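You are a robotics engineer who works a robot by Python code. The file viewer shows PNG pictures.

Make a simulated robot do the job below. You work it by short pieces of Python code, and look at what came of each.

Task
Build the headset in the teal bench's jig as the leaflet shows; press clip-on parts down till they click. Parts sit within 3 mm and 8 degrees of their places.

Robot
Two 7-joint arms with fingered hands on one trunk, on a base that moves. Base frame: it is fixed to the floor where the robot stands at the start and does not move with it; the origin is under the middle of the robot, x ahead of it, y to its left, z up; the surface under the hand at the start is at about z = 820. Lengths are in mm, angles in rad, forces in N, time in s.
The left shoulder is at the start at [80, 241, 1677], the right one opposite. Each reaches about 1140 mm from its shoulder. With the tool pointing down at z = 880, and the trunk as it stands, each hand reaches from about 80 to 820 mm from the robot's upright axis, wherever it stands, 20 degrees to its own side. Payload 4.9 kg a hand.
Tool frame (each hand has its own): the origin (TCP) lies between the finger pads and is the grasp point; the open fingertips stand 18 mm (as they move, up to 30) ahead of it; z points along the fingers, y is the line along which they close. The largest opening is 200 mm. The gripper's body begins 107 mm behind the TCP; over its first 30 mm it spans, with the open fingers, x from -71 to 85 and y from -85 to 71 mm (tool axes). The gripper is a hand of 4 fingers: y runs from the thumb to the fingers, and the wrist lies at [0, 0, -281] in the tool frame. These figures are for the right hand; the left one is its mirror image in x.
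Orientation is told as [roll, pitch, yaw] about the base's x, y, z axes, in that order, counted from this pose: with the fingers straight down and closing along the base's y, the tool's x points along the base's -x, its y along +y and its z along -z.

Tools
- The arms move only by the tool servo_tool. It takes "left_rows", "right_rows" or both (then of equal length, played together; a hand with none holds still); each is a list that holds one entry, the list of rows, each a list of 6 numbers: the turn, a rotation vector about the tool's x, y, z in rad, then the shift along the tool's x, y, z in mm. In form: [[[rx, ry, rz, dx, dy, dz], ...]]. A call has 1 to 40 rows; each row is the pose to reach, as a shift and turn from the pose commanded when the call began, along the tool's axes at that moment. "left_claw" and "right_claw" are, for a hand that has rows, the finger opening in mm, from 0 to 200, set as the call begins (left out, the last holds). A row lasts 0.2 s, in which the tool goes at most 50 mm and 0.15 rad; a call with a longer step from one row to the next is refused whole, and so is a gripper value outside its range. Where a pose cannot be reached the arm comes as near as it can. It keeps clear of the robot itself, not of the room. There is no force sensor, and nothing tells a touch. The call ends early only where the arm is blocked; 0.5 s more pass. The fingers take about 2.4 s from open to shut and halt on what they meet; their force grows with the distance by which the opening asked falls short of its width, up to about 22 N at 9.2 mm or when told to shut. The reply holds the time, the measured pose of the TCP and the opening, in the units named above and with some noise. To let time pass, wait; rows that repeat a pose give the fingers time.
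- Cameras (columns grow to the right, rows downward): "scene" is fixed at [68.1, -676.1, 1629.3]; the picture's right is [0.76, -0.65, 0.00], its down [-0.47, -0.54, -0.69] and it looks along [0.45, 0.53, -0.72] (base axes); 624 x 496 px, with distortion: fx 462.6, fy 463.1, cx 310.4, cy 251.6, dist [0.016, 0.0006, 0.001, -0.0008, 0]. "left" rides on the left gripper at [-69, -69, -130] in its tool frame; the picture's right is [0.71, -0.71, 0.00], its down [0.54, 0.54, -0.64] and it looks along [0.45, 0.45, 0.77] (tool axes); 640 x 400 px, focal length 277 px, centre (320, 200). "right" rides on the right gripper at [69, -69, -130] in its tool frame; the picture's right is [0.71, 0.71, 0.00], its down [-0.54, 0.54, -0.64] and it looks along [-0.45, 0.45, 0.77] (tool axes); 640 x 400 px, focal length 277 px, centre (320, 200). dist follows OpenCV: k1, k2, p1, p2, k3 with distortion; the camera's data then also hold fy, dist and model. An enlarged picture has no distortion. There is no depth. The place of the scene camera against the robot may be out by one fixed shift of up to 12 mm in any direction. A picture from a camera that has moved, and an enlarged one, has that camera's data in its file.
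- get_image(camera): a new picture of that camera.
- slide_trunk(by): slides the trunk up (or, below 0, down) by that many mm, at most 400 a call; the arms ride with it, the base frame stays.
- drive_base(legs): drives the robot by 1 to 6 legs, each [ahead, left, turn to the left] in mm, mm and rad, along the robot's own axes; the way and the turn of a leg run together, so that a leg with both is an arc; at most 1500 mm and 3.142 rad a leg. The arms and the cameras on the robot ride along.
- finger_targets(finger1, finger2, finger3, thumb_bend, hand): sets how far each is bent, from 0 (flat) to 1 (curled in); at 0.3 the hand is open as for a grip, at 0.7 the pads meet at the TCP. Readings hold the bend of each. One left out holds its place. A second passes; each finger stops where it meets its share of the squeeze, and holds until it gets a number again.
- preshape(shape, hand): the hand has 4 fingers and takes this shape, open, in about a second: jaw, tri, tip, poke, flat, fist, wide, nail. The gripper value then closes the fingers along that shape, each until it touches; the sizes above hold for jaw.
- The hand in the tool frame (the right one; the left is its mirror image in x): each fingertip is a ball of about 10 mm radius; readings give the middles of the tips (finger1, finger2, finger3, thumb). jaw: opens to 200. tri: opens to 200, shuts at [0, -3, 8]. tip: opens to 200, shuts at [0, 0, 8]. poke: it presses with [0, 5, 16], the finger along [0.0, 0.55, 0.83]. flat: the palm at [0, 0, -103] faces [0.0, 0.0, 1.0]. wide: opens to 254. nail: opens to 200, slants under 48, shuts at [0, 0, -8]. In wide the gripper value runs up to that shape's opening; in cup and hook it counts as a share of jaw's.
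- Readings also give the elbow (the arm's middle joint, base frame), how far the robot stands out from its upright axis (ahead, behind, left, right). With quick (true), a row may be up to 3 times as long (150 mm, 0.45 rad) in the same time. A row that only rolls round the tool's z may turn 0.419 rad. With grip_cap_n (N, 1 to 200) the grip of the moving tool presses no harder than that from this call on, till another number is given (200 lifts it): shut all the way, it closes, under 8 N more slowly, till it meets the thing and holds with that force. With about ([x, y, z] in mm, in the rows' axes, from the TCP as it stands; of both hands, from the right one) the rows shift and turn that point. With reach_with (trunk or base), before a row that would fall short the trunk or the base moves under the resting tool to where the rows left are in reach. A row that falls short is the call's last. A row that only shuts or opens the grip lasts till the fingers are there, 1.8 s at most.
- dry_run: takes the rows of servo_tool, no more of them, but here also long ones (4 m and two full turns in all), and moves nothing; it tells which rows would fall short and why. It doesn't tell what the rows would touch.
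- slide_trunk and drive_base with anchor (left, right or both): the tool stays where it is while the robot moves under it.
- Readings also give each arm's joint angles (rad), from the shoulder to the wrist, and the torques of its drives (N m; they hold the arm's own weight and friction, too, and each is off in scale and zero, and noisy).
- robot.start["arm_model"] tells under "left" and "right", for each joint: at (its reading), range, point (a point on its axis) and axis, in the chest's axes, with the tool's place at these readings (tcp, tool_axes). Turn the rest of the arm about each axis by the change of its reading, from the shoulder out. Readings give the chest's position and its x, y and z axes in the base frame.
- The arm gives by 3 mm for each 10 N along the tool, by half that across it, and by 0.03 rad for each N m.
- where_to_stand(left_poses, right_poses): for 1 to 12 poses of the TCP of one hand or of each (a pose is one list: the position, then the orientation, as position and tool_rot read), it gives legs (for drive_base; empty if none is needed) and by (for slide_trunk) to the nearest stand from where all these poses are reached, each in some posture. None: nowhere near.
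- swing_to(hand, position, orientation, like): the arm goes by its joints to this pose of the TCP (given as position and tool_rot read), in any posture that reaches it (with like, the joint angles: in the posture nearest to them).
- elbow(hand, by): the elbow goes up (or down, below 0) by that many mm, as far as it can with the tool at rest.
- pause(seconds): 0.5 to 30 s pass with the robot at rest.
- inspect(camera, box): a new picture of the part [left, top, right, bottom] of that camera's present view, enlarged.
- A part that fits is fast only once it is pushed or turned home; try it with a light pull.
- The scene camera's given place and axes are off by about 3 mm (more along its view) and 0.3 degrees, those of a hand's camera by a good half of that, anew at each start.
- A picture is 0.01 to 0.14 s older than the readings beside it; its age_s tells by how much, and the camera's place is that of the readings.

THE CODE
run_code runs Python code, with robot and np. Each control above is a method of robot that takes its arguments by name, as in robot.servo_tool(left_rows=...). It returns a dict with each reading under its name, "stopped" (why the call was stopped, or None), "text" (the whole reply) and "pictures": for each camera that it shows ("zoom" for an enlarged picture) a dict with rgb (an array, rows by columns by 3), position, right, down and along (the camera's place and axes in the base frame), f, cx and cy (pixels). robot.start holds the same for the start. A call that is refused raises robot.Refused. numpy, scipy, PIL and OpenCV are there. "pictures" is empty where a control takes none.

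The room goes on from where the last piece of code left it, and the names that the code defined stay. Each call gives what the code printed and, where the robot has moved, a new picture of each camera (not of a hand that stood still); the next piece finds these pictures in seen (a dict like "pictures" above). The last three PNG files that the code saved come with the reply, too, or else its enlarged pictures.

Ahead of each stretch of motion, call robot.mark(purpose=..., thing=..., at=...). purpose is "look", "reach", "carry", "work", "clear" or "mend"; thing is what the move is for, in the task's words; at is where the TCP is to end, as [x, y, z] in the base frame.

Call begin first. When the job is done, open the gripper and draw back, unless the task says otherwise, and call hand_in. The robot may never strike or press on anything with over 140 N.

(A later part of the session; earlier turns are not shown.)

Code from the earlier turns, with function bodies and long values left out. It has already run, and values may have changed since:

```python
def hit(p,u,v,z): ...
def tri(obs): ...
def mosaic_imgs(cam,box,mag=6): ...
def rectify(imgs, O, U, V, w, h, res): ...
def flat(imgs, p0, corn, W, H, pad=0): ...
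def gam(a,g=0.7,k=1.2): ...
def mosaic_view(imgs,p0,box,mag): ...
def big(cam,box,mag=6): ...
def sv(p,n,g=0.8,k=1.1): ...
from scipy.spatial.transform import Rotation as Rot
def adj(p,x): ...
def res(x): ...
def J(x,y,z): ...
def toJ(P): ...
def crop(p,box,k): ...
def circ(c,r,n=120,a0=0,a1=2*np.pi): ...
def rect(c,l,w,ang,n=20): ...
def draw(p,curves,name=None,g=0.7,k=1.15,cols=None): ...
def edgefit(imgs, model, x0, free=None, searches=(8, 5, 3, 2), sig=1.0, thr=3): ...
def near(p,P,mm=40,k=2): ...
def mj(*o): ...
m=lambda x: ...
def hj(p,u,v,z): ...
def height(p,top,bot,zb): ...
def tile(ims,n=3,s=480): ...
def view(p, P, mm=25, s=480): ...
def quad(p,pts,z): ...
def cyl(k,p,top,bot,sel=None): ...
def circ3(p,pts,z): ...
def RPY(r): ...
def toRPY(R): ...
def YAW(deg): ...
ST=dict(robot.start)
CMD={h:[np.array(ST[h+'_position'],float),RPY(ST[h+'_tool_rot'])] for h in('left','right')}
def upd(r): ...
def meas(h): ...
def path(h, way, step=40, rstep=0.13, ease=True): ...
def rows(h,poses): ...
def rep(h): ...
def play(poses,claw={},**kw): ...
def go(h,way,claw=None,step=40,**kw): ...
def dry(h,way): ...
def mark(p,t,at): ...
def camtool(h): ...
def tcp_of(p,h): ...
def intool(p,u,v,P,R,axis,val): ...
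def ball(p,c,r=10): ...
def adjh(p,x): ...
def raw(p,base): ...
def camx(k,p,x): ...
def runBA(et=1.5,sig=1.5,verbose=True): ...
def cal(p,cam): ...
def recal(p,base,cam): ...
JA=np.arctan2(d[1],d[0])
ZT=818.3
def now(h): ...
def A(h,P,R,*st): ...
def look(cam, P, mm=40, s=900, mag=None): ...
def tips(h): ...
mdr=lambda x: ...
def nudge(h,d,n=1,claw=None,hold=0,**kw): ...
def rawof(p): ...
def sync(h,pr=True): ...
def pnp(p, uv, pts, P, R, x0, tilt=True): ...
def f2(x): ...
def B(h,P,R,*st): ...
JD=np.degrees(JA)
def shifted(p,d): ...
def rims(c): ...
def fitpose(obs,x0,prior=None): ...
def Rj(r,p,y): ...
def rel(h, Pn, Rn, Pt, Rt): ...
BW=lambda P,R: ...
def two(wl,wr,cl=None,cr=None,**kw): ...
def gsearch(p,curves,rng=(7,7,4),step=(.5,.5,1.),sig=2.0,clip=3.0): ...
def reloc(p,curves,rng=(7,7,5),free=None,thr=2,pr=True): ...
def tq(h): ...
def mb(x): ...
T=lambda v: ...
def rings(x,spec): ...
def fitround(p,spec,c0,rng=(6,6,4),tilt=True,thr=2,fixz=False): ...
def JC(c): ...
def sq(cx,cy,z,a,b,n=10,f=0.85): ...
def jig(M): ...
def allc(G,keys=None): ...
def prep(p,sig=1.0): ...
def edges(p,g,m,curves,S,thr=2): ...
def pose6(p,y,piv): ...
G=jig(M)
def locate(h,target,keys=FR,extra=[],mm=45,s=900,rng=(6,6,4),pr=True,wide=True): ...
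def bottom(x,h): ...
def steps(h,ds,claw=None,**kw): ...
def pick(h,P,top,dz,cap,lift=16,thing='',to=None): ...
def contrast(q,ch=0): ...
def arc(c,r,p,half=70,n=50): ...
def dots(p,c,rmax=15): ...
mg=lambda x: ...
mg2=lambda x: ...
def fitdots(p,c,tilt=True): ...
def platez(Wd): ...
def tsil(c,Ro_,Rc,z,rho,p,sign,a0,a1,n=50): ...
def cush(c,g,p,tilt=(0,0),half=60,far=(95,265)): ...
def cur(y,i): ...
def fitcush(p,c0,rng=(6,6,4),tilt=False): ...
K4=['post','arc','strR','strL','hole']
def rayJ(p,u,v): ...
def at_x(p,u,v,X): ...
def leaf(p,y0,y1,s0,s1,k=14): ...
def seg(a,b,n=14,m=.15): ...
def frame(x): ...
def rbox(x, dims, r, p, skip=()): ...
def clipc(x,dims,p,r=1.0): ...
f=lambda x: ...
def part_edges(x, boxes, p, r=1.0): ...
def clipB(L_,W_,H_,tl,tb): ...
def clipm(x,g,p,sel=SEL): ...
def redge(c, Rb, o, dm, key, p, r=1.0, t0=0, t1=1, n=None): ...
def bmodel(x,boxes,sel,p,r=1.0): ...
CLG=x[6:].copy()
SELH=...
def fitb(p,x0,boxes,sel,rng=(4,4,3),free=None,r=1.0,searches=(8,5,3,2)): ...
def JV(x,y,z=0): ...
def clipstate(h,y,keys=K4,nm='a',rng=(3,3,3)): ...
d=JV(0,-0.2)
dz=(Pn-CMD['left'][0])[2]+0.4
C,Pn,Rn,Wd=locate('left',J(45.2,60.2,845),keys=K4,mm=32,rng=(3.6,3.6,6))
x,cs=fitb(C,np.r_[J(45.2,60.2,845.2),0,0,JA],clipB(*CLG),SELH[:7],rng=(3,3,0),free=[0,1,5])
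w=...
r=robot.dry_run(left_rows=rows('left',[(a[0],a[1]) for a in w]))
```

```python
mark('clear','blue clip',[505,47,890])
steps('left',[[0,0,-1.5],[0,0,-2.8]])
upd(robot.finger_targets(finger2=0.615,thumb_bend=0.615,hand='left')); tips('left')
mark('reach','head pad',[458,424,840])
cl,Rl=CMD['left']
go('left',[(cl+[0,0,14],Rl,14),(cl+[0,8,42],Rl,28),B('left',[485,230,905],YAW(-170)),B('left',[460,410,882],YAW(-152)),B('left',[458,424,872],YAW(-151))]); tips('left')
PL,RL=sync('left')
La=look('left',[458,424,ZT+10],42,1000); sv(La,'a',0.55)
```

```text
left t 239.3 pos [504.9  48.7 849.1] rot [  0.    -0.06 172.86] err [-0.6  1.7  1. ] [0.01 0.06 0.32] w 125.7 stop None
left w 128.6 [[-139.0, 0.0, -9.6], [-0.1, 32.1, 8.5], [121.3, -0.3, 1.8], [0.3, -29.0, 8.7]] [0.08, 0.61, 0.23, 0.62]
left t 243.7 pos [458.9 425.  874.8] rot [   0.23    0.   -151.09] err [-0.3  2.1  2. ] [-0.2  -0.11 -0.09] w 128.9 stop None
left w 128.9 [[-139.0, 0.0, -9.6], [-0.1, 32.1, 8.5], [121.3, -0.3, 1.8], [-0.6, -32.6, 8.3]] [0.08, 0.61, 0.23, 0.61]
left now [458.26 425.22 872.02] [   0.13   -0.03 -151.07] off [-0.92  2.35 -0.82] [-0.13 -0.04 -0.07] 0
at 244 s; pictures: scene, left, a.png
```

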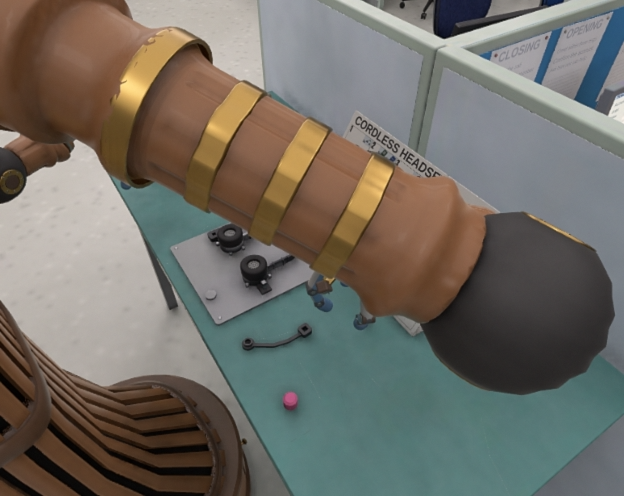

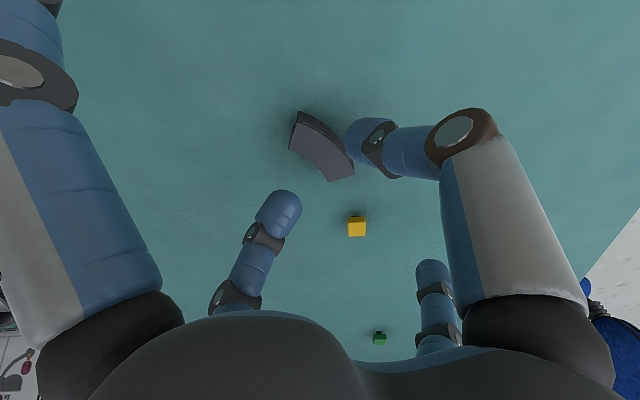

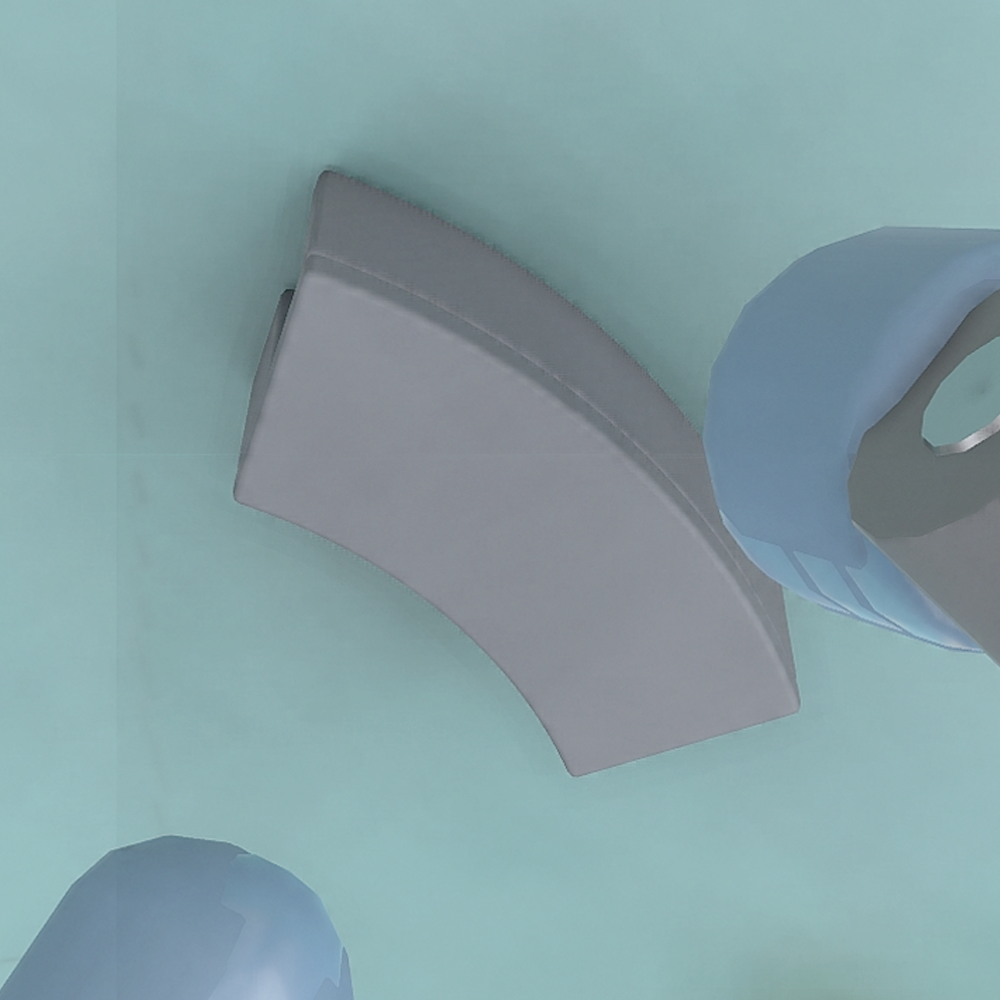

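```python
RB=60.15
def pol(r,a,z): r,a,z=np.broadcast_arrays(np.array(r,float),np.radians(a),np.array(z,float)); return np.stack([r*np.cos(a)-RB,r*np.sin(a),z],-1)
def padm(x,g,sel):
    ri,ro,al,H=g[:4]; c,Rb=frame(x); L=np.linspace; out=[]
    for k,a,b,n in sel:
        t=L(a,b,n)
        cv={'it':lambda:pol(ri,al*t,0*t),'ot':lambda:pol(ro,al*t,0*t),'ob':lambda:pol(ro,al*t,0*t-H),'ib':lambda:pol(ri,al*t,0*t-H),
            'e+':lambda:pol(ri+(ro-ri)*t,al,0*t),'e-':lambda:pol(ri+(ro-ri)*t,-al,0*t),
            'b+':lambda:pol(ri+(ro-ri)*t,al,0*t-H),'b-':lambda:pol(ri+(ro-ri)*t,-al,0*t-H),
            'vo+':lambda:pol(ro,al,-H*t),'vo-':lambda:pol(ro,-al,-H*t),'vi+':lambda:pol(ri,al,-H*t),'vi-':lambda:pol(ri,-al,-H*t)}[k]()
        out.append(c+cv@Rb.T)
    return out
for uv,z in [((234,500),17),((572,778),17),((802,710),17),((312,270),17),((325,168),0),((286,290),0),((296,291),0)]: print(uv,hit(La,*uv,ZT+z).round(1))
PS=[('it',-.92,.92,30),('e-',.08,.92,14),('ob',-.25,.92,20),('vo-',.1,.5,5),('b+',.05,.4,5)]
x0=np.r_[459,426,ZT+17,0,0,np.radians(119),47,68,25,17]
draw(La,padm(x0[:6],x0[6:],PS),'a',0.55)
```

```text
(234, 500) [448.3 404.5 835.3]
(572, 778) [482.6 423.6 835.3]
(802, 710) [481.  444.5 835.3]
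(312, 270) [431.5 416.9 835.3]
(325, 168) [430.5 417.2 818.3]
(286, 290) [439.5 410.7 818.3]
(296, 291) [439.8 411.5 818.3]
at 244 s; pictures: a.png
```

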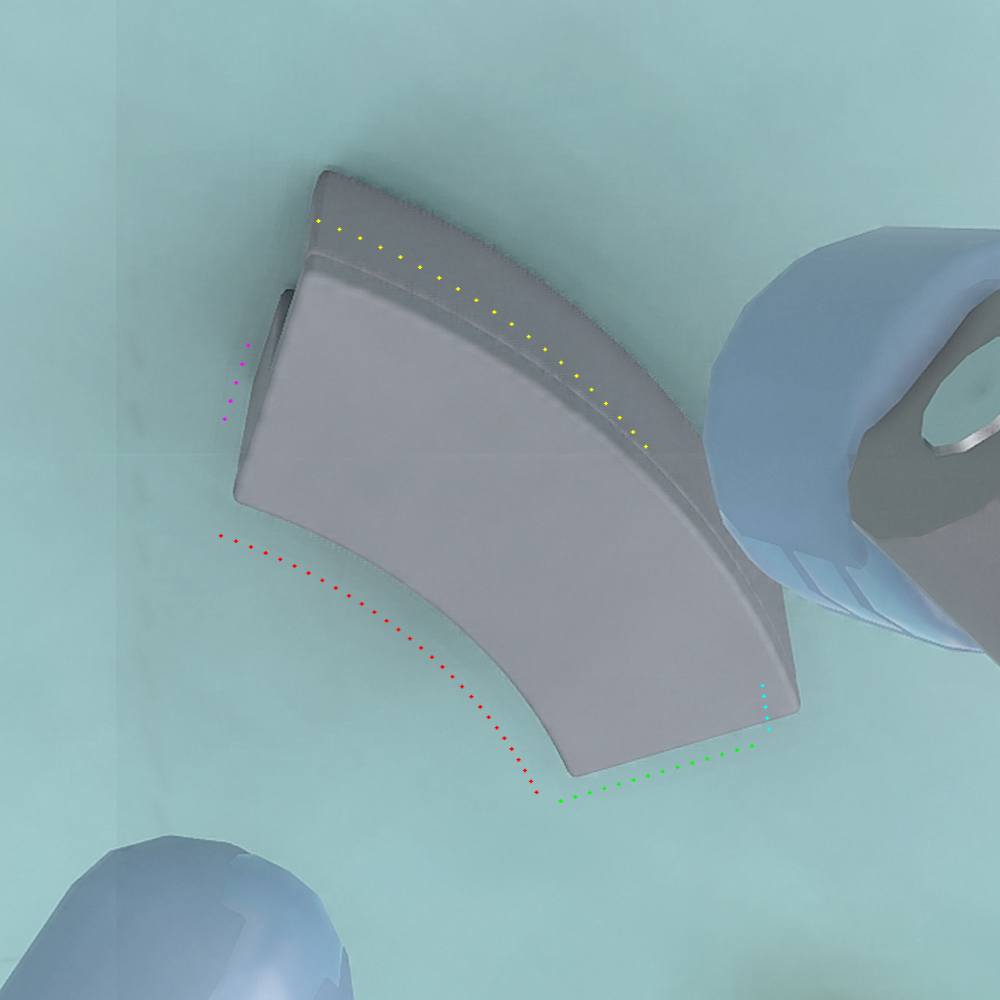

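```python
PS=[('it',-.92,.92,30),('e-',.08,.92,14),('ob',-.25,.92,20),('vo-',.1,.5,5),('b+',.05,.4,5),('vo+',.3,.9,5),('vi+',.15,.9,5)]
x0=np.r_[457.5,429,ZT+17,0,0,np.radians(119),47,68,24.5,17]
d,s=gsearch(La,padm(x0[:6],x0[6:],PS),(3,3,0)); x0[:3]+=d
f=lambda x:padm(np.r_[x[:2],ZT+1+x[9],x[3:6]],x[6:],PS)
x,e=edgefit([La],f,x0,free=[0,1,5,6,7,8,9],searches=(10,6,4,2),thr=1.5); print(x.round(2),np.degrees(x[5]),e)
PG=x[6:].copy(); xp=np.r_[x[:2],ZT+1+x[9],x[3:6]]
draw(La,f(x)+padm(xp,PG,[('ot',-1,1,30)]),'a',0.55)
c,Rb=frame(xp)
for uv in [(286,290),(296,291),(319,176)]:
    q=Rb.T@(hit(La,*uv,ZT+1)-c)+[RB,0,0]; print(uv,np.hypot(*q[:2]).round(2),np.degrees(np.arctan2(q[1],q[0])).round(1))
Ly=look('left',[542,432,ZT+12],20,800); sv(Ly,'b',0.7); PLy=PL.copy()
Lg=look('left',[773,422,ZT+10],20,800); sv(Lg,'c',0.7)
```

```text
[455.62 429.47 835.3    0.     0.     2.07  47.31  68.13  24.34  18.58] 118.66524661705267 (0.31, 74, 83)
(286, 290) 56.85 24.3
(296, 291) 57.07 23.5
(319, 176) 67.09 24.7
at 244 s; pictures: a.png, b.png, c.png
```

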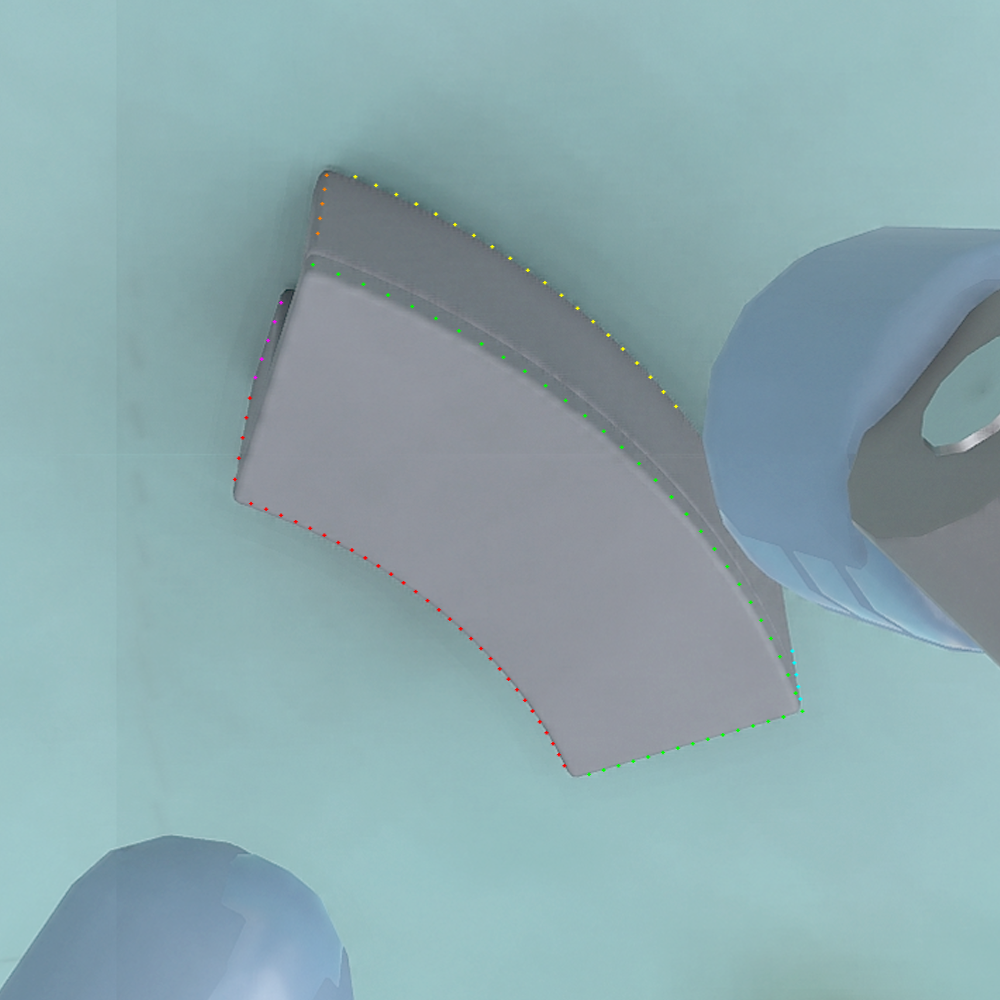

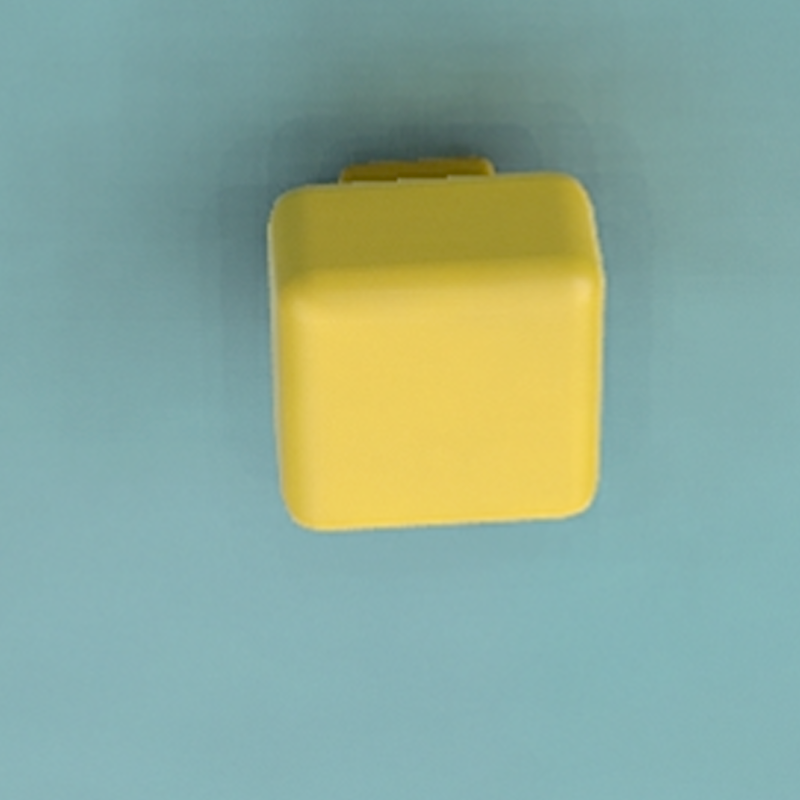

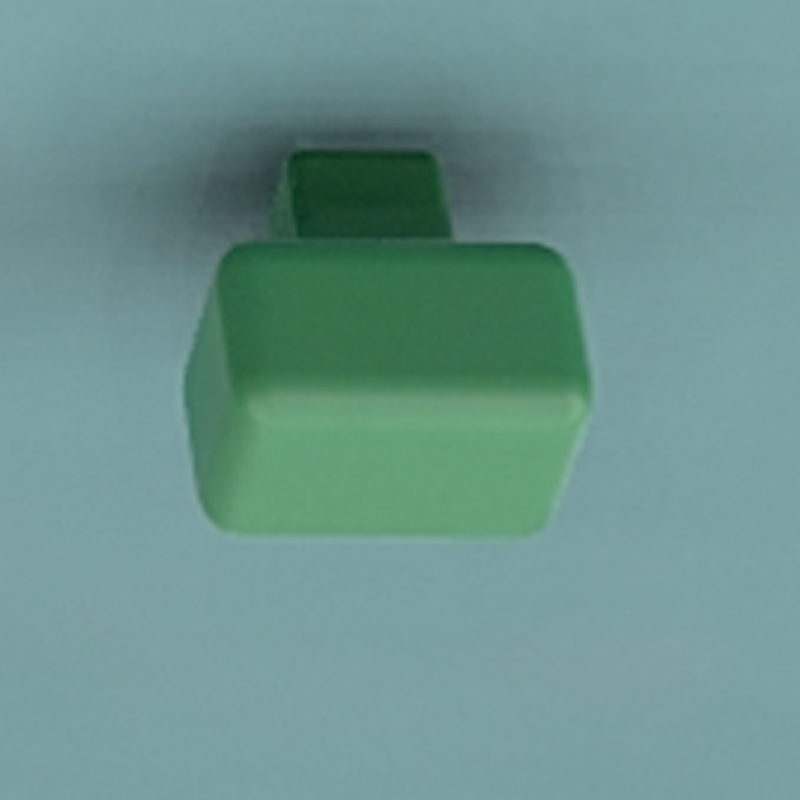

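```python
c,Rb=frame(xp); mid=c+Rb@[-2.45,0,0]
d=mid-RL@[0,1.5,0]-PL; d[2]=(ZT+22.3+0.7)-CMD['left'][0][2]; print(d, xp[2]-PL[2])
cl,Rl=CMD['left']
go('left',[(cl+d+[0,0,18],Rl,9),(cl+d+[0,0,6],Rl,6),(cl+d,Rl,3)]); tips('left')
upd(robot.finger_targets(finger2=0.8,thumb_bend=0.8,hand='left')); tips('left')
mark('carry','head pad',J(128,0,850))
steps('left',[[0,0,3],[0,0,8],[0,0,16],[0,0,26]]); tips('left')
PL,RL=sync('left')
La=look('left',PL-[0,0,12],42,1000); sv(La,'a',0.55)
```

```text
[ -2.189   3.411 -31.543] -34.14261238809638
left t 245.1 pos [456.  428.4 842.2] rot [   0.11    0.06 -151.15] err [-1.   2.1  0.9] [-0.07 -0.11 -0.15] w 128.9 stop None
left w 128.9 [[-139.0, 0.0, -9.6], [-0.1, 32.1, 8.5], [121.3, -0.3, 1.8], [-0.6, -32.6, 8.3]] [0.08, 0.61, 0.23, 0.61]
left w 126.0 [[-139.0, 0.0, -9.6], [-0.5, 22.3, 6.5], [121.3, -0.3, 1.8], [-0.8, -13.2, 8.1]] [0.08, 0.66, 0.23, 0.68]
left t 247.6 pos [455.7 428.  867.7] rot [   0.11    0.06 -151.15] err [-1.3  1.7  0.4] [-0.07 -0.11 -0.15] w 125.8 stop None
left w 125.8 [[-139.0, 0.0, -9.6], [0.0, 24.1, 6.7], [121.3, -0.3, 1.8], [-0.3, -11.7, 7.6]] [0.08, 0.65, 0.23, 0.69]
left now [455.87 426.92 866.41] [   0.11    0.14 -151.1 ] off [-1.12  0.63 -0.89] [-0.03 -0.18 -0.1 ] 0
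at 248 s; pictures: scene, left, a.png
```

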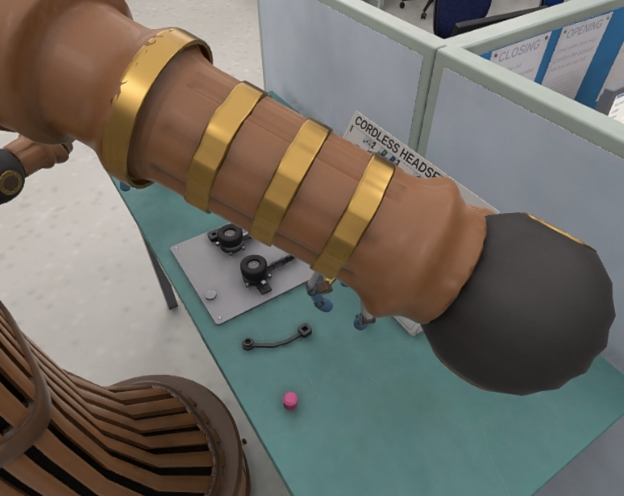

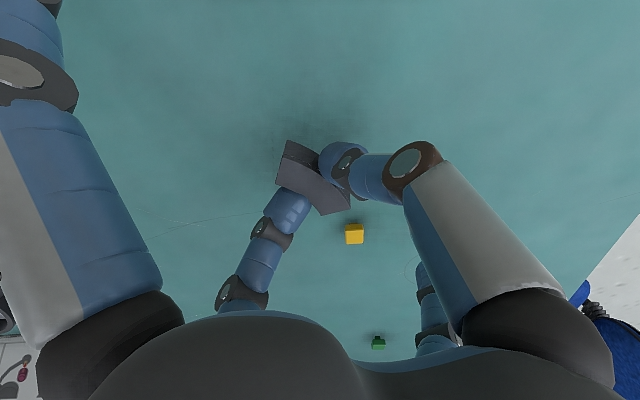

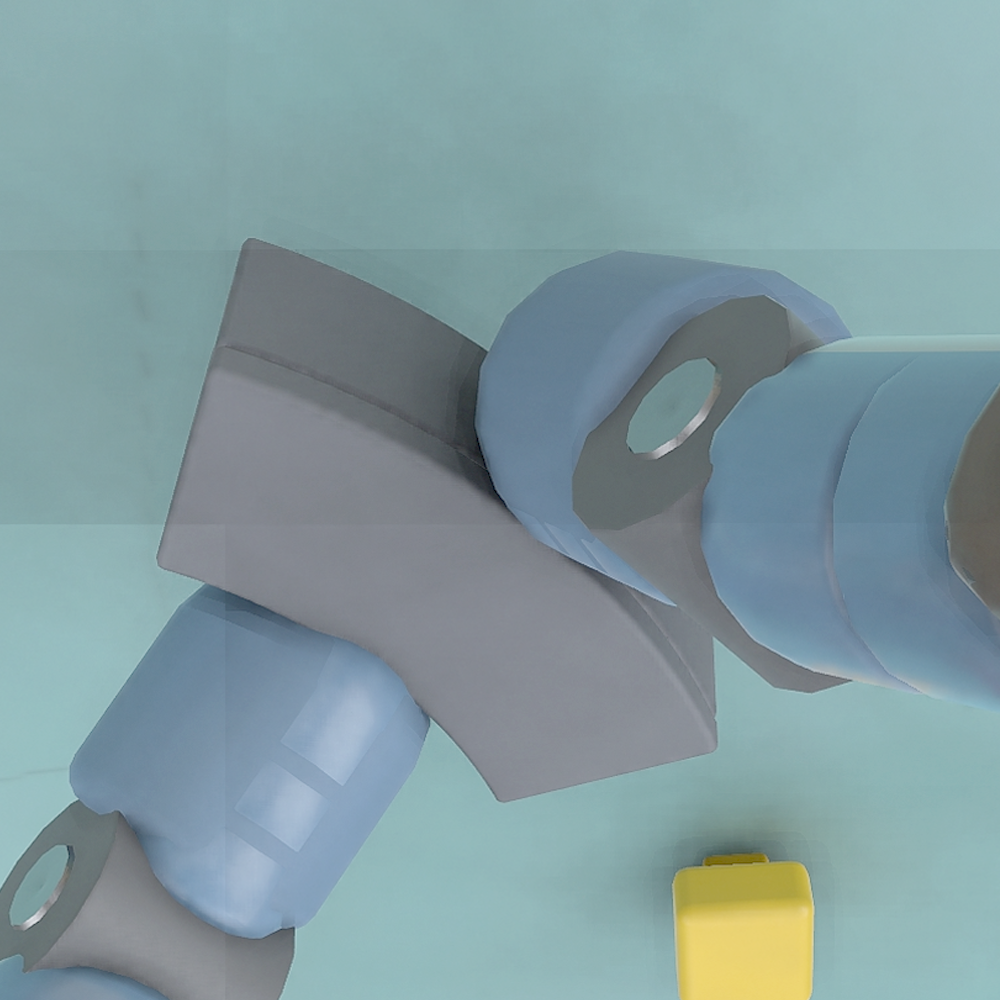

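```python
PSH=[('it',-.93,-.55,8),('it',.78,.95,4),('e-',.08,.92,14),('e+',.08,.9,14),('ob',.25,.92,14),('vo-',.1,.8,7),('vo+',.3,.9,6)]
def fitm(p,f,x0,rng=(4,4,3),free=None,searches=(8,5,3,2)):
    x0=np.array(x0,float)
    if rng is not None: d,s=gsearch(p,f(x0),rng); x0[:3]+=d
    x,e=edgefit([p],f,x0,free=free,searches=searches,thr=1.5); print('fit',x[:3].round(2),np.degrees(x[3:6]).round(2),e); return x,f(x)
x,cs=fitm(La,lambda x:padm(x,PG,PSH),np.r_[PL+RL@[0,6.2-2.45,3.5],0,0,xp[5]],rng=(3,3,2))
offP=RL.T@(x[:3]-PL); RP=RL.T@frame(x)[1]; print(offP); draw(La,cs,'a',0.55)
x2,cs=fitm(La,lambda x:padm(x,PG,PSH),np.r_[x[:3],0,0,x[5]],rng=None,free=[0,1,2,5]); print(RL.T@(x2[:3]-PL))
```

```text
fit [456.93 423.95 863.89] [  0.16  -4.91 120.76] (0.21, 55, 59)
[-0.516  3.097  2.528]
fit [456.01 424.69 864.1 ] [  0.     0.   120.24] (0.55, 40, 54)
[-0.966  2.013  2.307]
at 248 s; pictures: a.png
```

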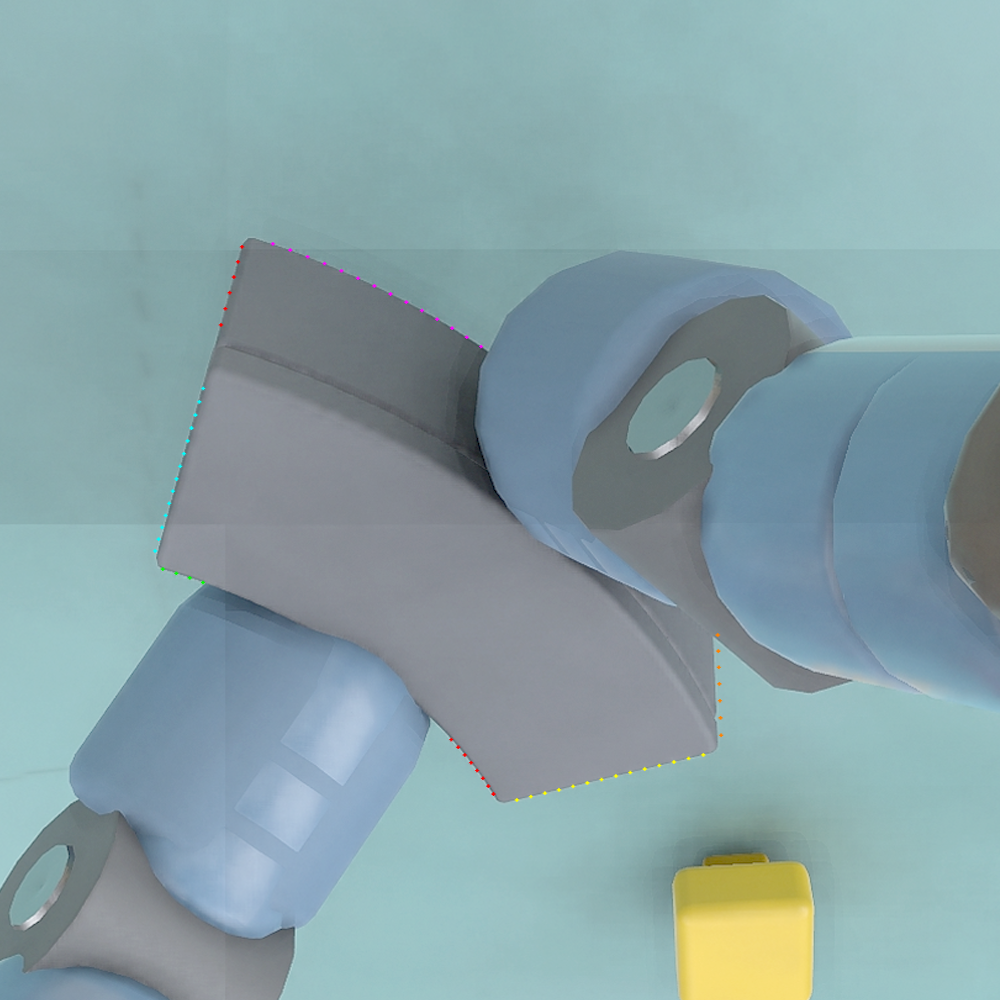

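```python
aa=[np.array([toJ(q) for q in c]) for c in G['arc']]; print([(a[:,0].max().round(2),a[np.argmax(a[:,0]),1].round(1),a[:,1].min().round(1),a[:,1].max().round(1)) for a in aa])
XB=(aa[0][:,0].max()+aa[1][:,0].max())/2
Rp=Rot.from_euler('z',JA).as_matrix(); Rl=Rp@RP.T; print(np.degrees(toRPY(Rl)))
tH=J(XB-0.55,0,841.1+18.6+5)-Rl@offP; print(tH)
w=[B('left',[470,370,895],YAW(-172)),B('left',[520,170,905],YAW(-235)),B('left',tH+[-8,30,18],Rl),B('left',tH,Rl,12)]
dry('left',w)
```

```text
[(np.float64(127.51), np.float64(-0.0), np.float64(-57.4), np.float64(57.3)), (np.float64(133.13), np.float64(-0.0), np.float64(-63.0), np.float64(62.9))]
[ 5.019  0.464 80.105]
[582.268 -28.299 866.951]
every row is in reach
left fingertips at the last pose, as now bent (base frame): [[607.0, 109.0, 877.0], [559.0, -24.0, 864.0], [562.0, -147.0, 868.0], [594.0, -30.0, 860.0]]
at 248 s; pictures: scene
```

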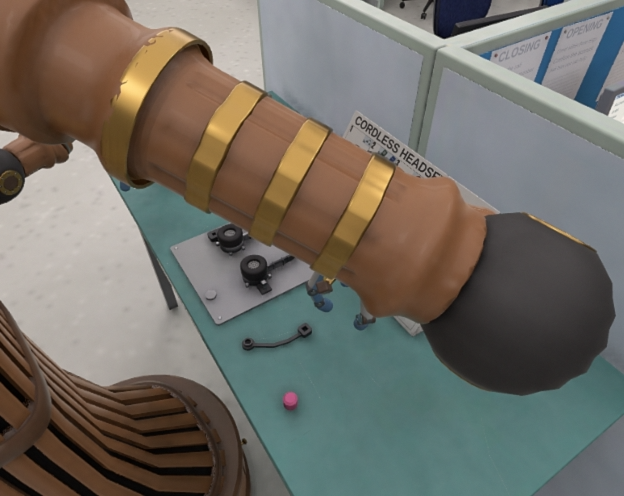

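```python
Lw=cal(big('left',[180,100,600,340],3),'left'); sv(Lw,'a',0.7)
def tool_hit(p,u,v,P,R,ax,val):
    o=R.T@(p['position']-P); q=R.T@(hit(p,u,v,p['position'][2]-100)-P); d=q-o; return o+d*(val-o[ax])/d[ax]
for nm,uv,xv in [('distal cap',(346,162),-10),('middle cap',(405,162),-14),('knuckle out',(443,160),0),('knuckle out2',(428,141),-8),('prox base out',(565,288),0),('prox base in',(452,322),-8)]:
    u,v=(uv[0]-180)*3,(uv[1]-100)*3; print(nm,tool_hit(Lw,u,v,PL,RL,0,xv).round(1))
```

```text
distal cap [-10.  -26.8 -14.4]
middle cap [-14.  -53.8 -49.4]
knuckle out [  0.  -62.9 -42.4]
knuckle out2 [ -8.  -62.8 -38.4]
prox base out [  0.  -69.1 -98.5]
prox base in [  -8.   -47.7 -100.9]
at 248 s; pictures: a.png
```

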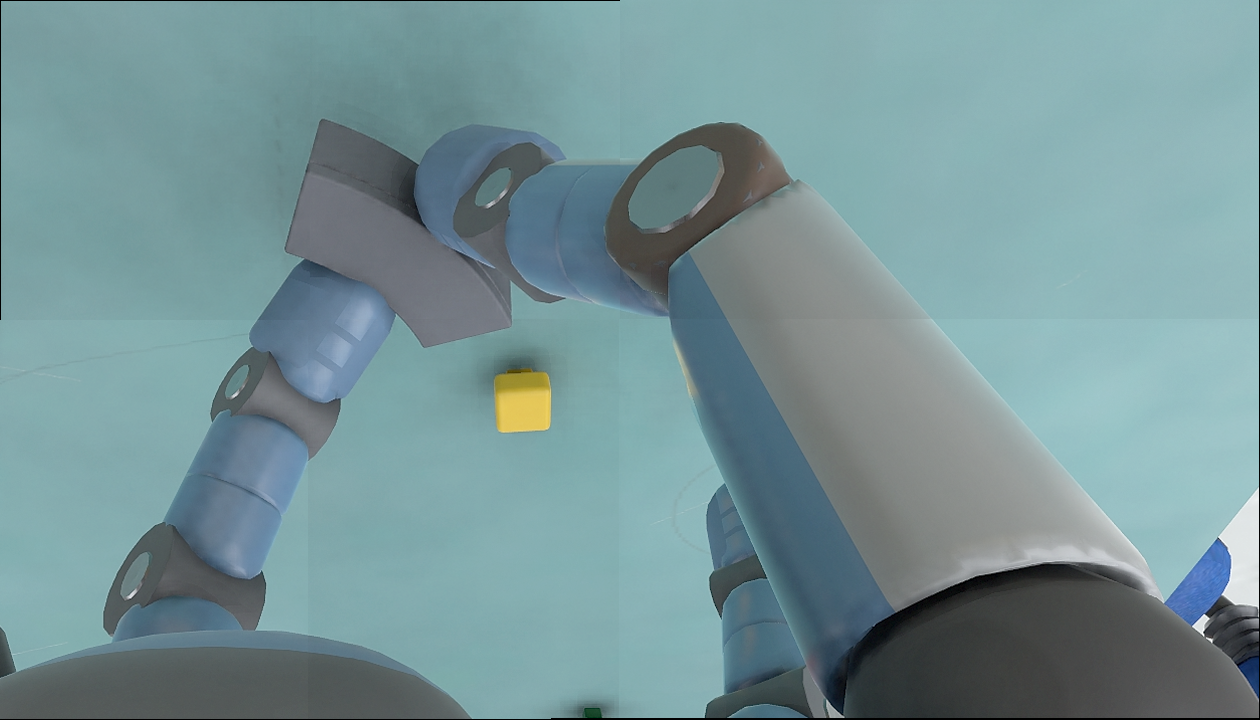

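```python
go('left',w); tips('left')
K5=['post','arc','strR','strL','hole']
def padstate(nm='a',rng=(3,3,3),sel=PSH):
    C,Pn,Rn,Wd=locate('left',J(128,0,848),keys=K5,mm=48,s=1000,rng=rng)
    x,cs=fitm(C,lambda x:padm(x,PG,sel),np.r_[Pn+Rn@offP,Rot.from_matrix(Rn@RP).as_euler('xyz')],rng=(2,2,2))
    print(toJ(x[:3]).round(2),round(np.degrees(x[5])-JD,2),'pred',toJ(Pn+Rn@offP).round(2),np.degrees(Rot.from_matrix(Rn@RP).as_euler('xyz')).round(2))
    draw(C,cs+allc(G,['arc']),nm,0.6); return C,x,Wd
C,x,Wd=padstate(); draw(Wd,allc(G,K5),'b')
```

```text
left t 252.6 pos [582.8 -28.4 866.8] rot [ 4.87  0.8  80.27] err [-0.6  1.  -1. ] [-0.36 -0.09  0.17] w 125.8 stop None
left w 125.8 [[-139.0, 0.0, -9.6], [0.8, 24.2, 6.5], [121.3, -0.3, 1.8], [-0.3, -11.7, 7.6]] [0.08, 0.65, 0.23, 0.69]
locate [ 0.69 -0.07 -1.06] [-0.26 -0.06  0.25] close 52/58 wide 152/171 true-cmd [ 0.32  1.08 -1.29]
fit [580.66 -27.36 864.41] [-0.21 -0.55 -7.61] (0.22, 51, 59)
[131.34   0.1  864.41] 0.45 pred [131.26   0.11 864.25] [-0.41 -0.14 -7.57]
at 253 s; pictures: scene, left, a.png, b.png
```

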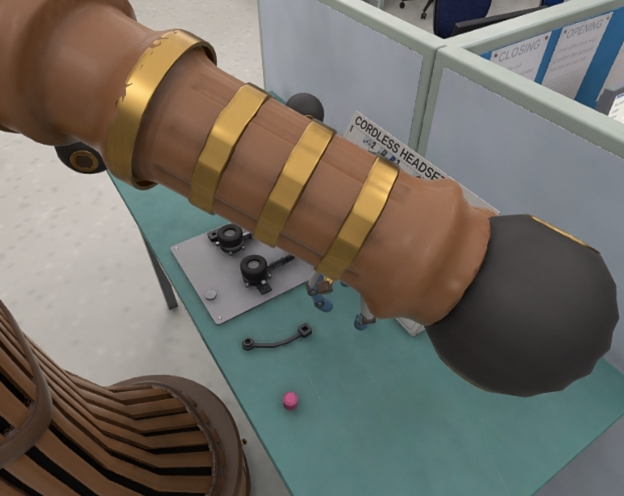

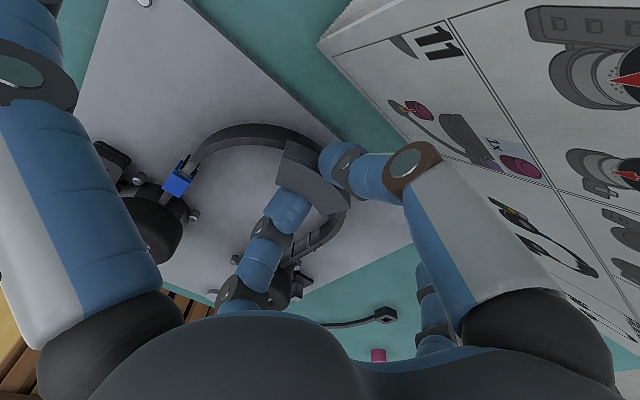

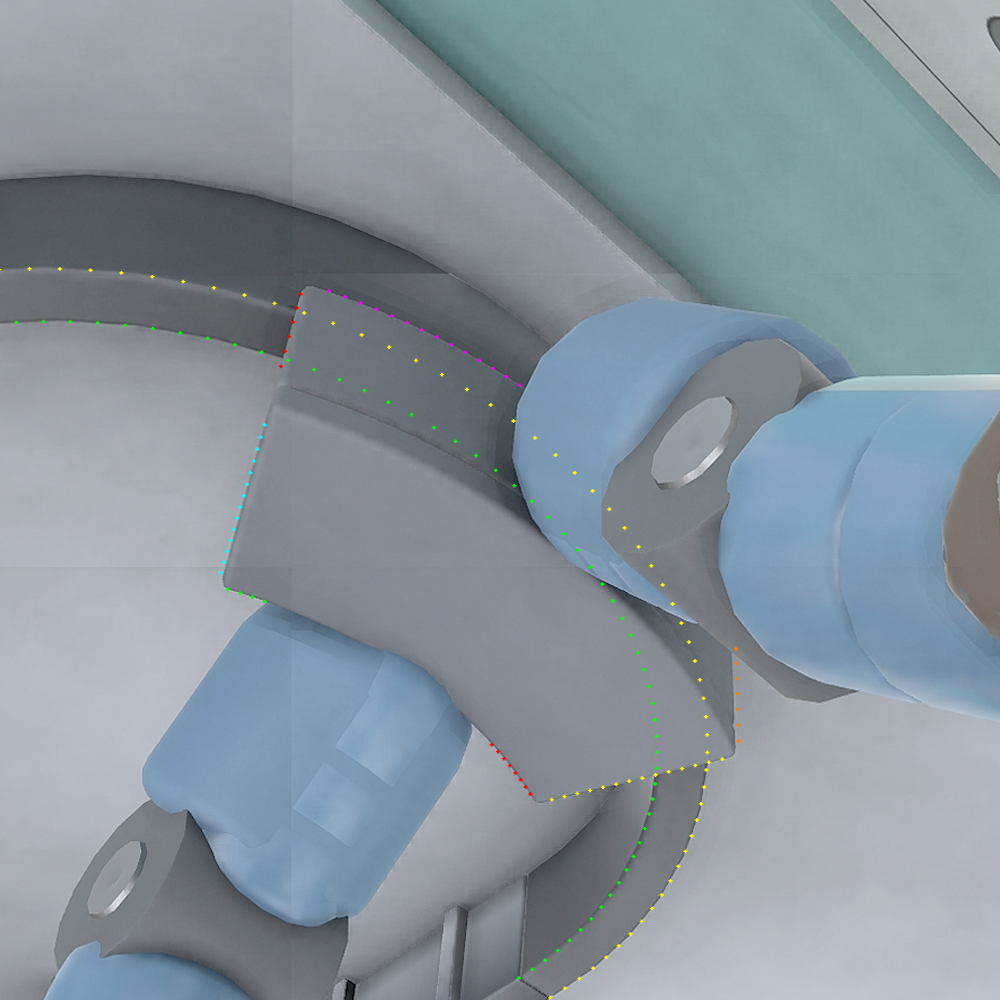

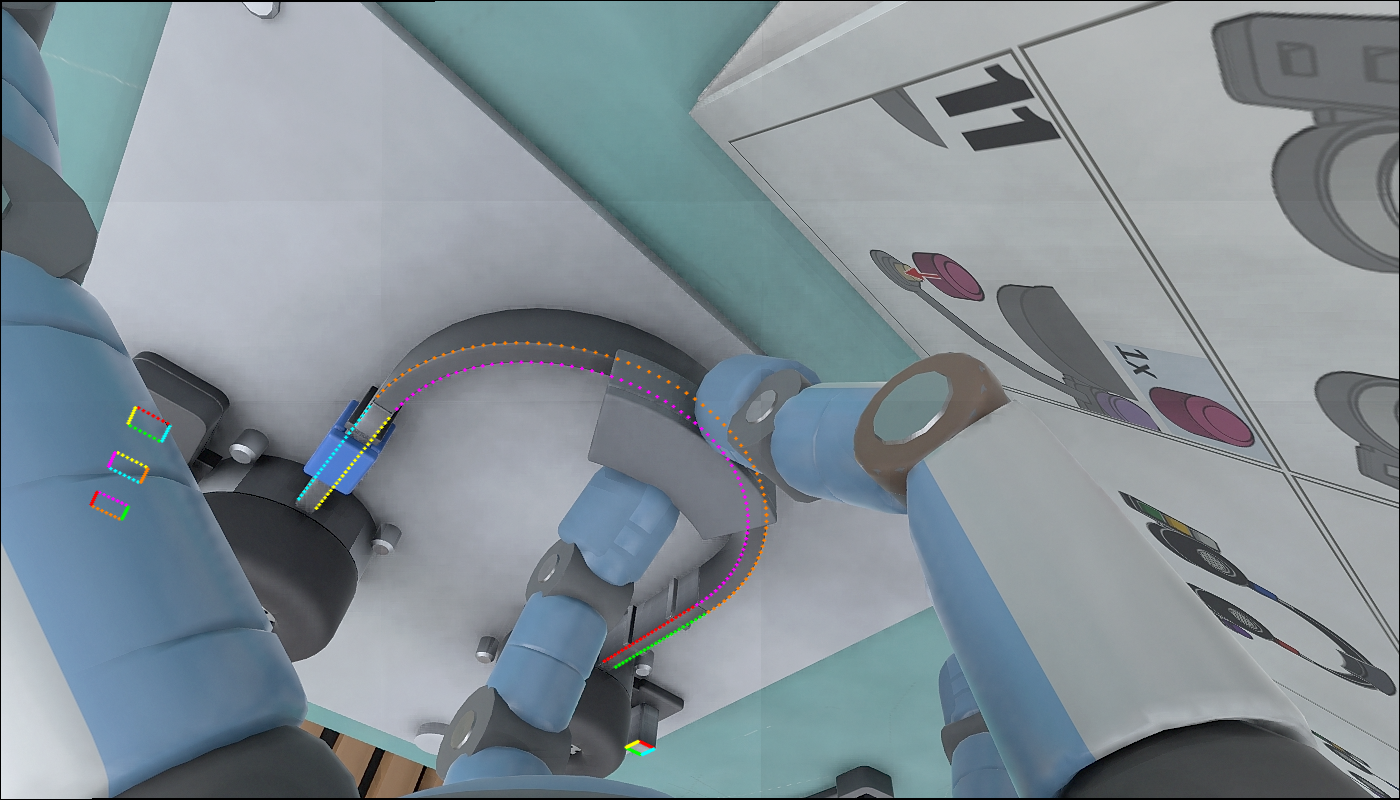

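```python
d=JV(-1.25,0.1)
steps('left',[d+[0,0,-z] for z in (2,3.5,5,6.5,8)]); tips('left')
C,x,Wd=padstate()
```

```text
left t 253.8 pos [581.9 -27.4 859.6] rot [ 4.87  0.8  80.27] err [-0.3  1.8 -0.2] [-0.36 -0.09  0.17] w 125.8 stop None
left w 125.8 [[-139.0, 0.0, -9.6], [-0.5, 24.3, 6.8], [121.3, -0.3, 1.8], [-0.3, -11.7, 7.6]] [0.08, 0.65, 0.23, 0.69]
locate [0.83 1.   0.14] [-0.05  0.02  0.34] close 71/77 wide 165/186 true-cmd [ 0.08  1.29 -1.17]
fit [579.44 -26.85 856.71] [ 1.35 -0.01 -8.3 ] (0.27, 48, 56)
[130.05   0.43 856.71] -0.25 pred [129.73   0.4  856.37] [-0.29 -0.09 -7.6 ]
at 254 s; pictures: scene, left, a.png
```

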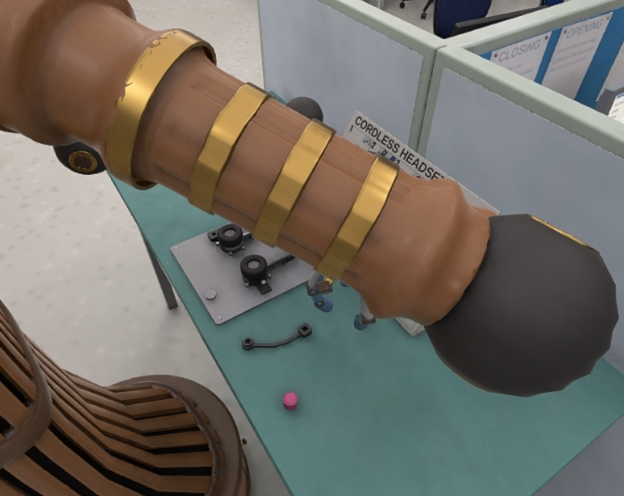

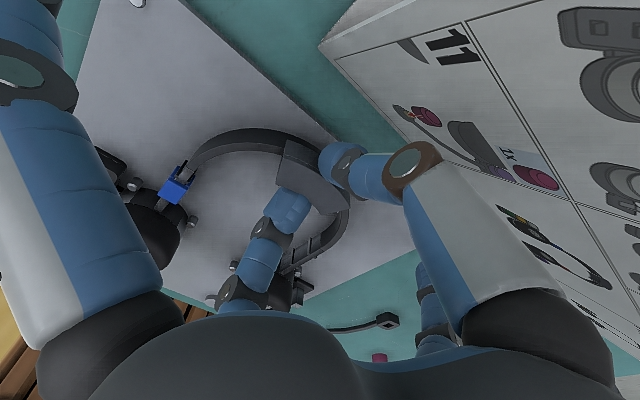

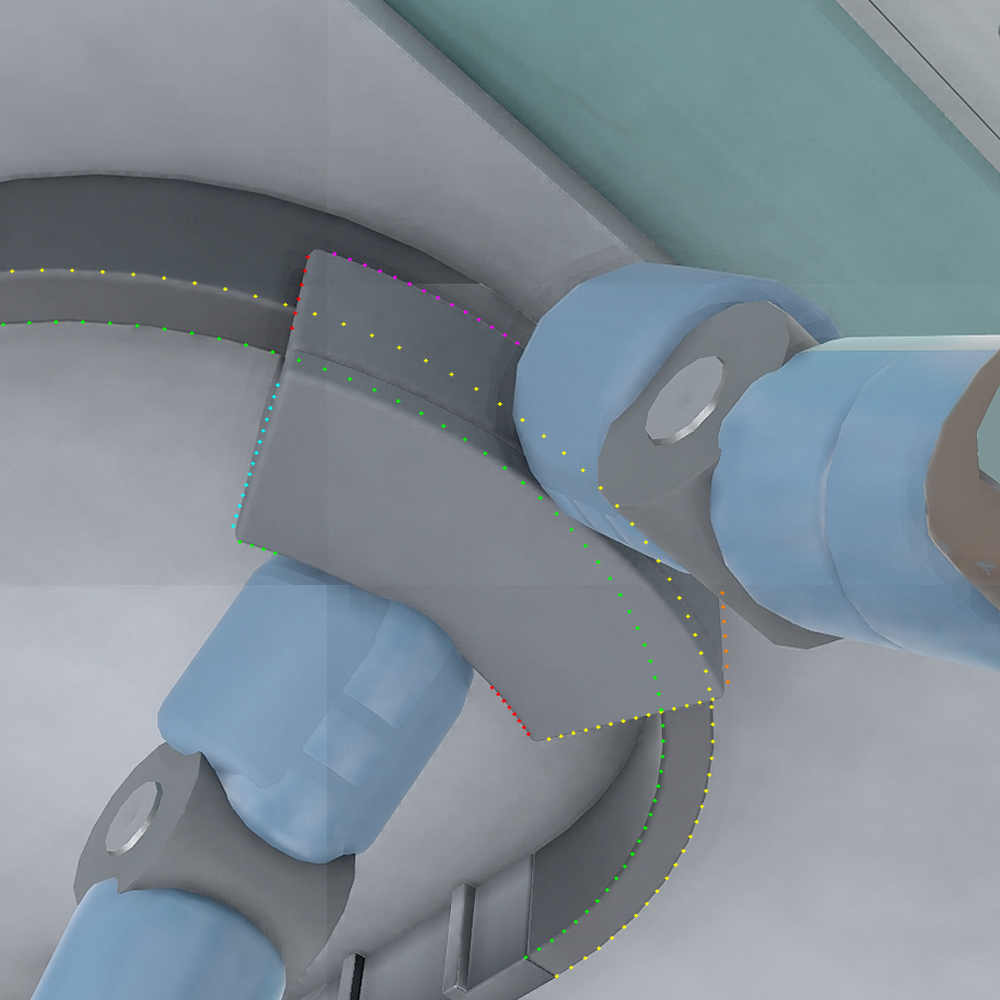

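```python
mark('work','head pad',J(133,0,847))
d=JV(0,-0.2)
steps('left',[d+[0,0,-z] for z in (3,6,9,11.5,14,16,17.5,17.5)]); tips('left')
C,x,Wd=padstate()
```

```text
left t 255.5 pos [582.2 -28.1 847.3] rot [ 4.93  0.8  80.44] err [0.  1.3 5. ] [-0.35 -0.03  0.34] w 125.7 stop None
left w 125.7 [[-139.0, 0.0, -9.6], [-0.2, 24.9, 6.9], [121.3, -0.3, 1.8], [0.6, -10.2, 6.4]] [0.08, 0.64, 0.23, 0.69]
locate [ 0.39  1.24 -1.18] [-0.46 -0.12  0.35] close 80/83 wide 146/158 true-cmd [0.94 1.27 2.8 ]
fit [579.74 -26.39 846.64] [ 0.27  0.13 -7.94] (0.33, 47, 59)
[130.29   0.93 846.64] 0.11 pred [130.6    0.27 842.82] [-0.68 -0.3  -7.37]
at 256 s; pictures: scene, left, a.png
```

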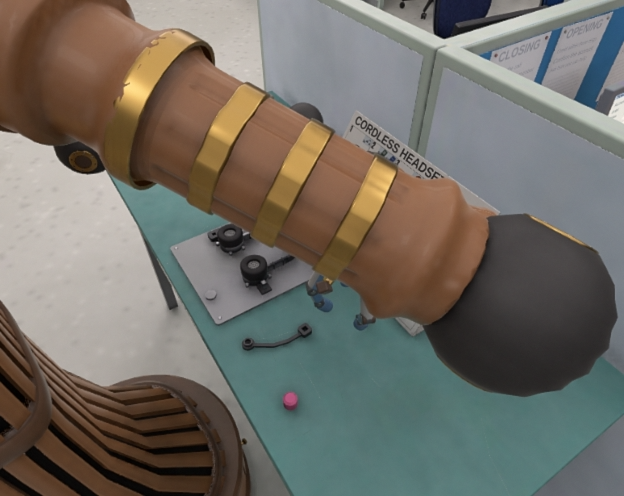

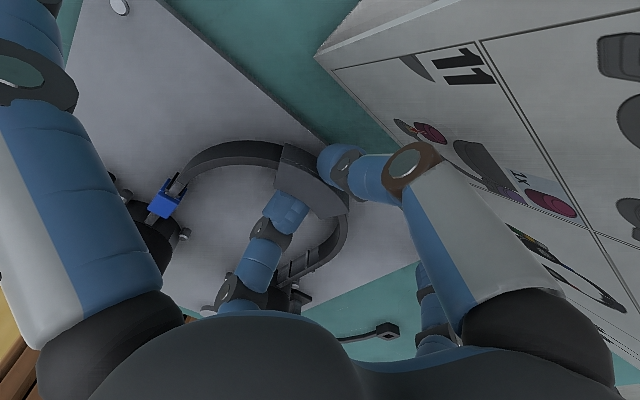

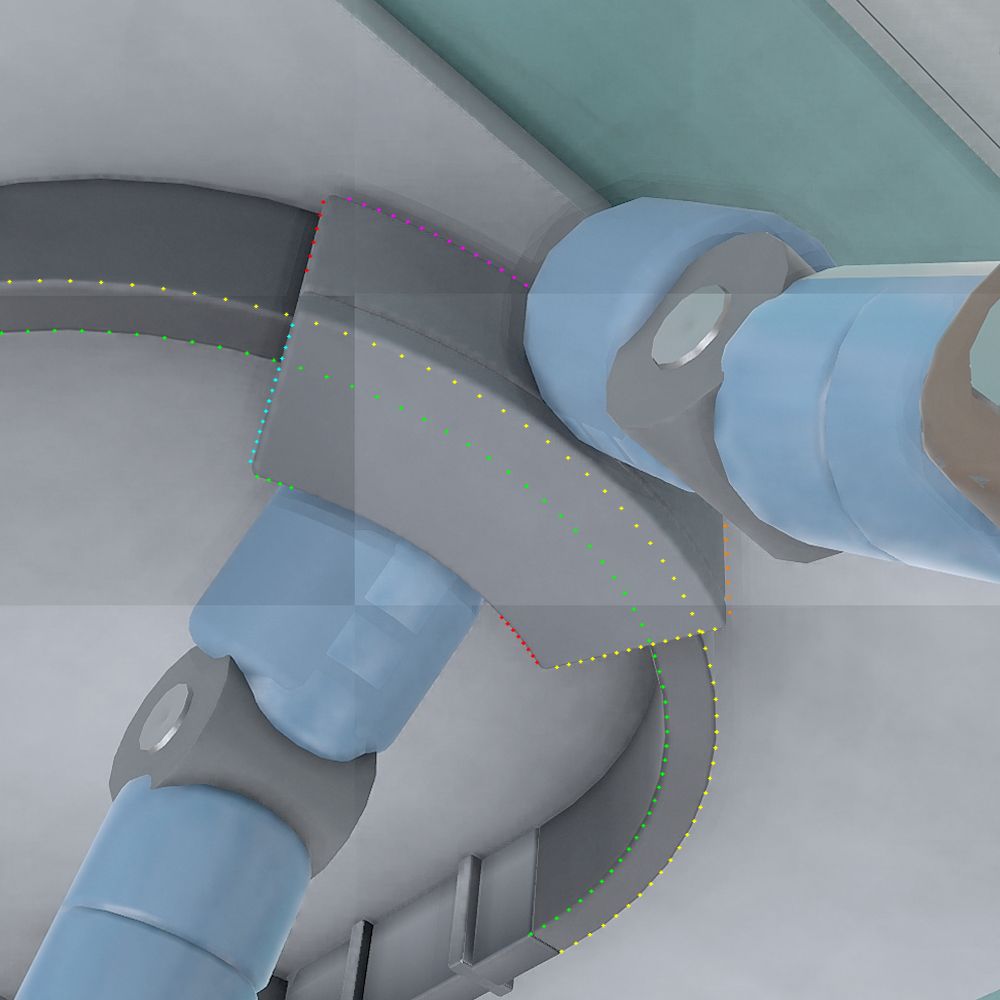

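```python
steps('left',[[0,0,2],[0,0,4],[0,0,6],[0,0,8.5]]); tips('left')
offP=offP+np.array([0,0,-3.5])
C,x,Wd=padstate(rng=(3.6,3.6,6))
```

```text
left t 256.6 pos [581.2 -27.6 851.7] rot [ 4.76  0.8  80.33] err [-1.   1.8  0.9] [-0.38 -0.2   0.23] w 125.7 stop None
left w 125.7 [[-139.0, 0.0, -9.6], [-0.2, 24.9, 6.9], [121.3, -0.3, 1.8], [0.1, -10.5, 7.6]] [0.08, 0.64, 0.23, 0.69]
locate [ 2.73  4.01 -1.1 ] [ 0.16 -0.02  1.33] close 69/78 wide 126/149 true-cmd [ 2.7   4.22 -0.86]
fit [581.47 -23.71 850.  ] [ 0.71 -0.55 -6.79] (0.27, 48, 61)
[131.62   3.83 850.  ] 1.26 pred [132.2    3.43 851.16] [-0.13 -0.25 -6.36]
at 257 s; pictures: scene, left, a.png
```

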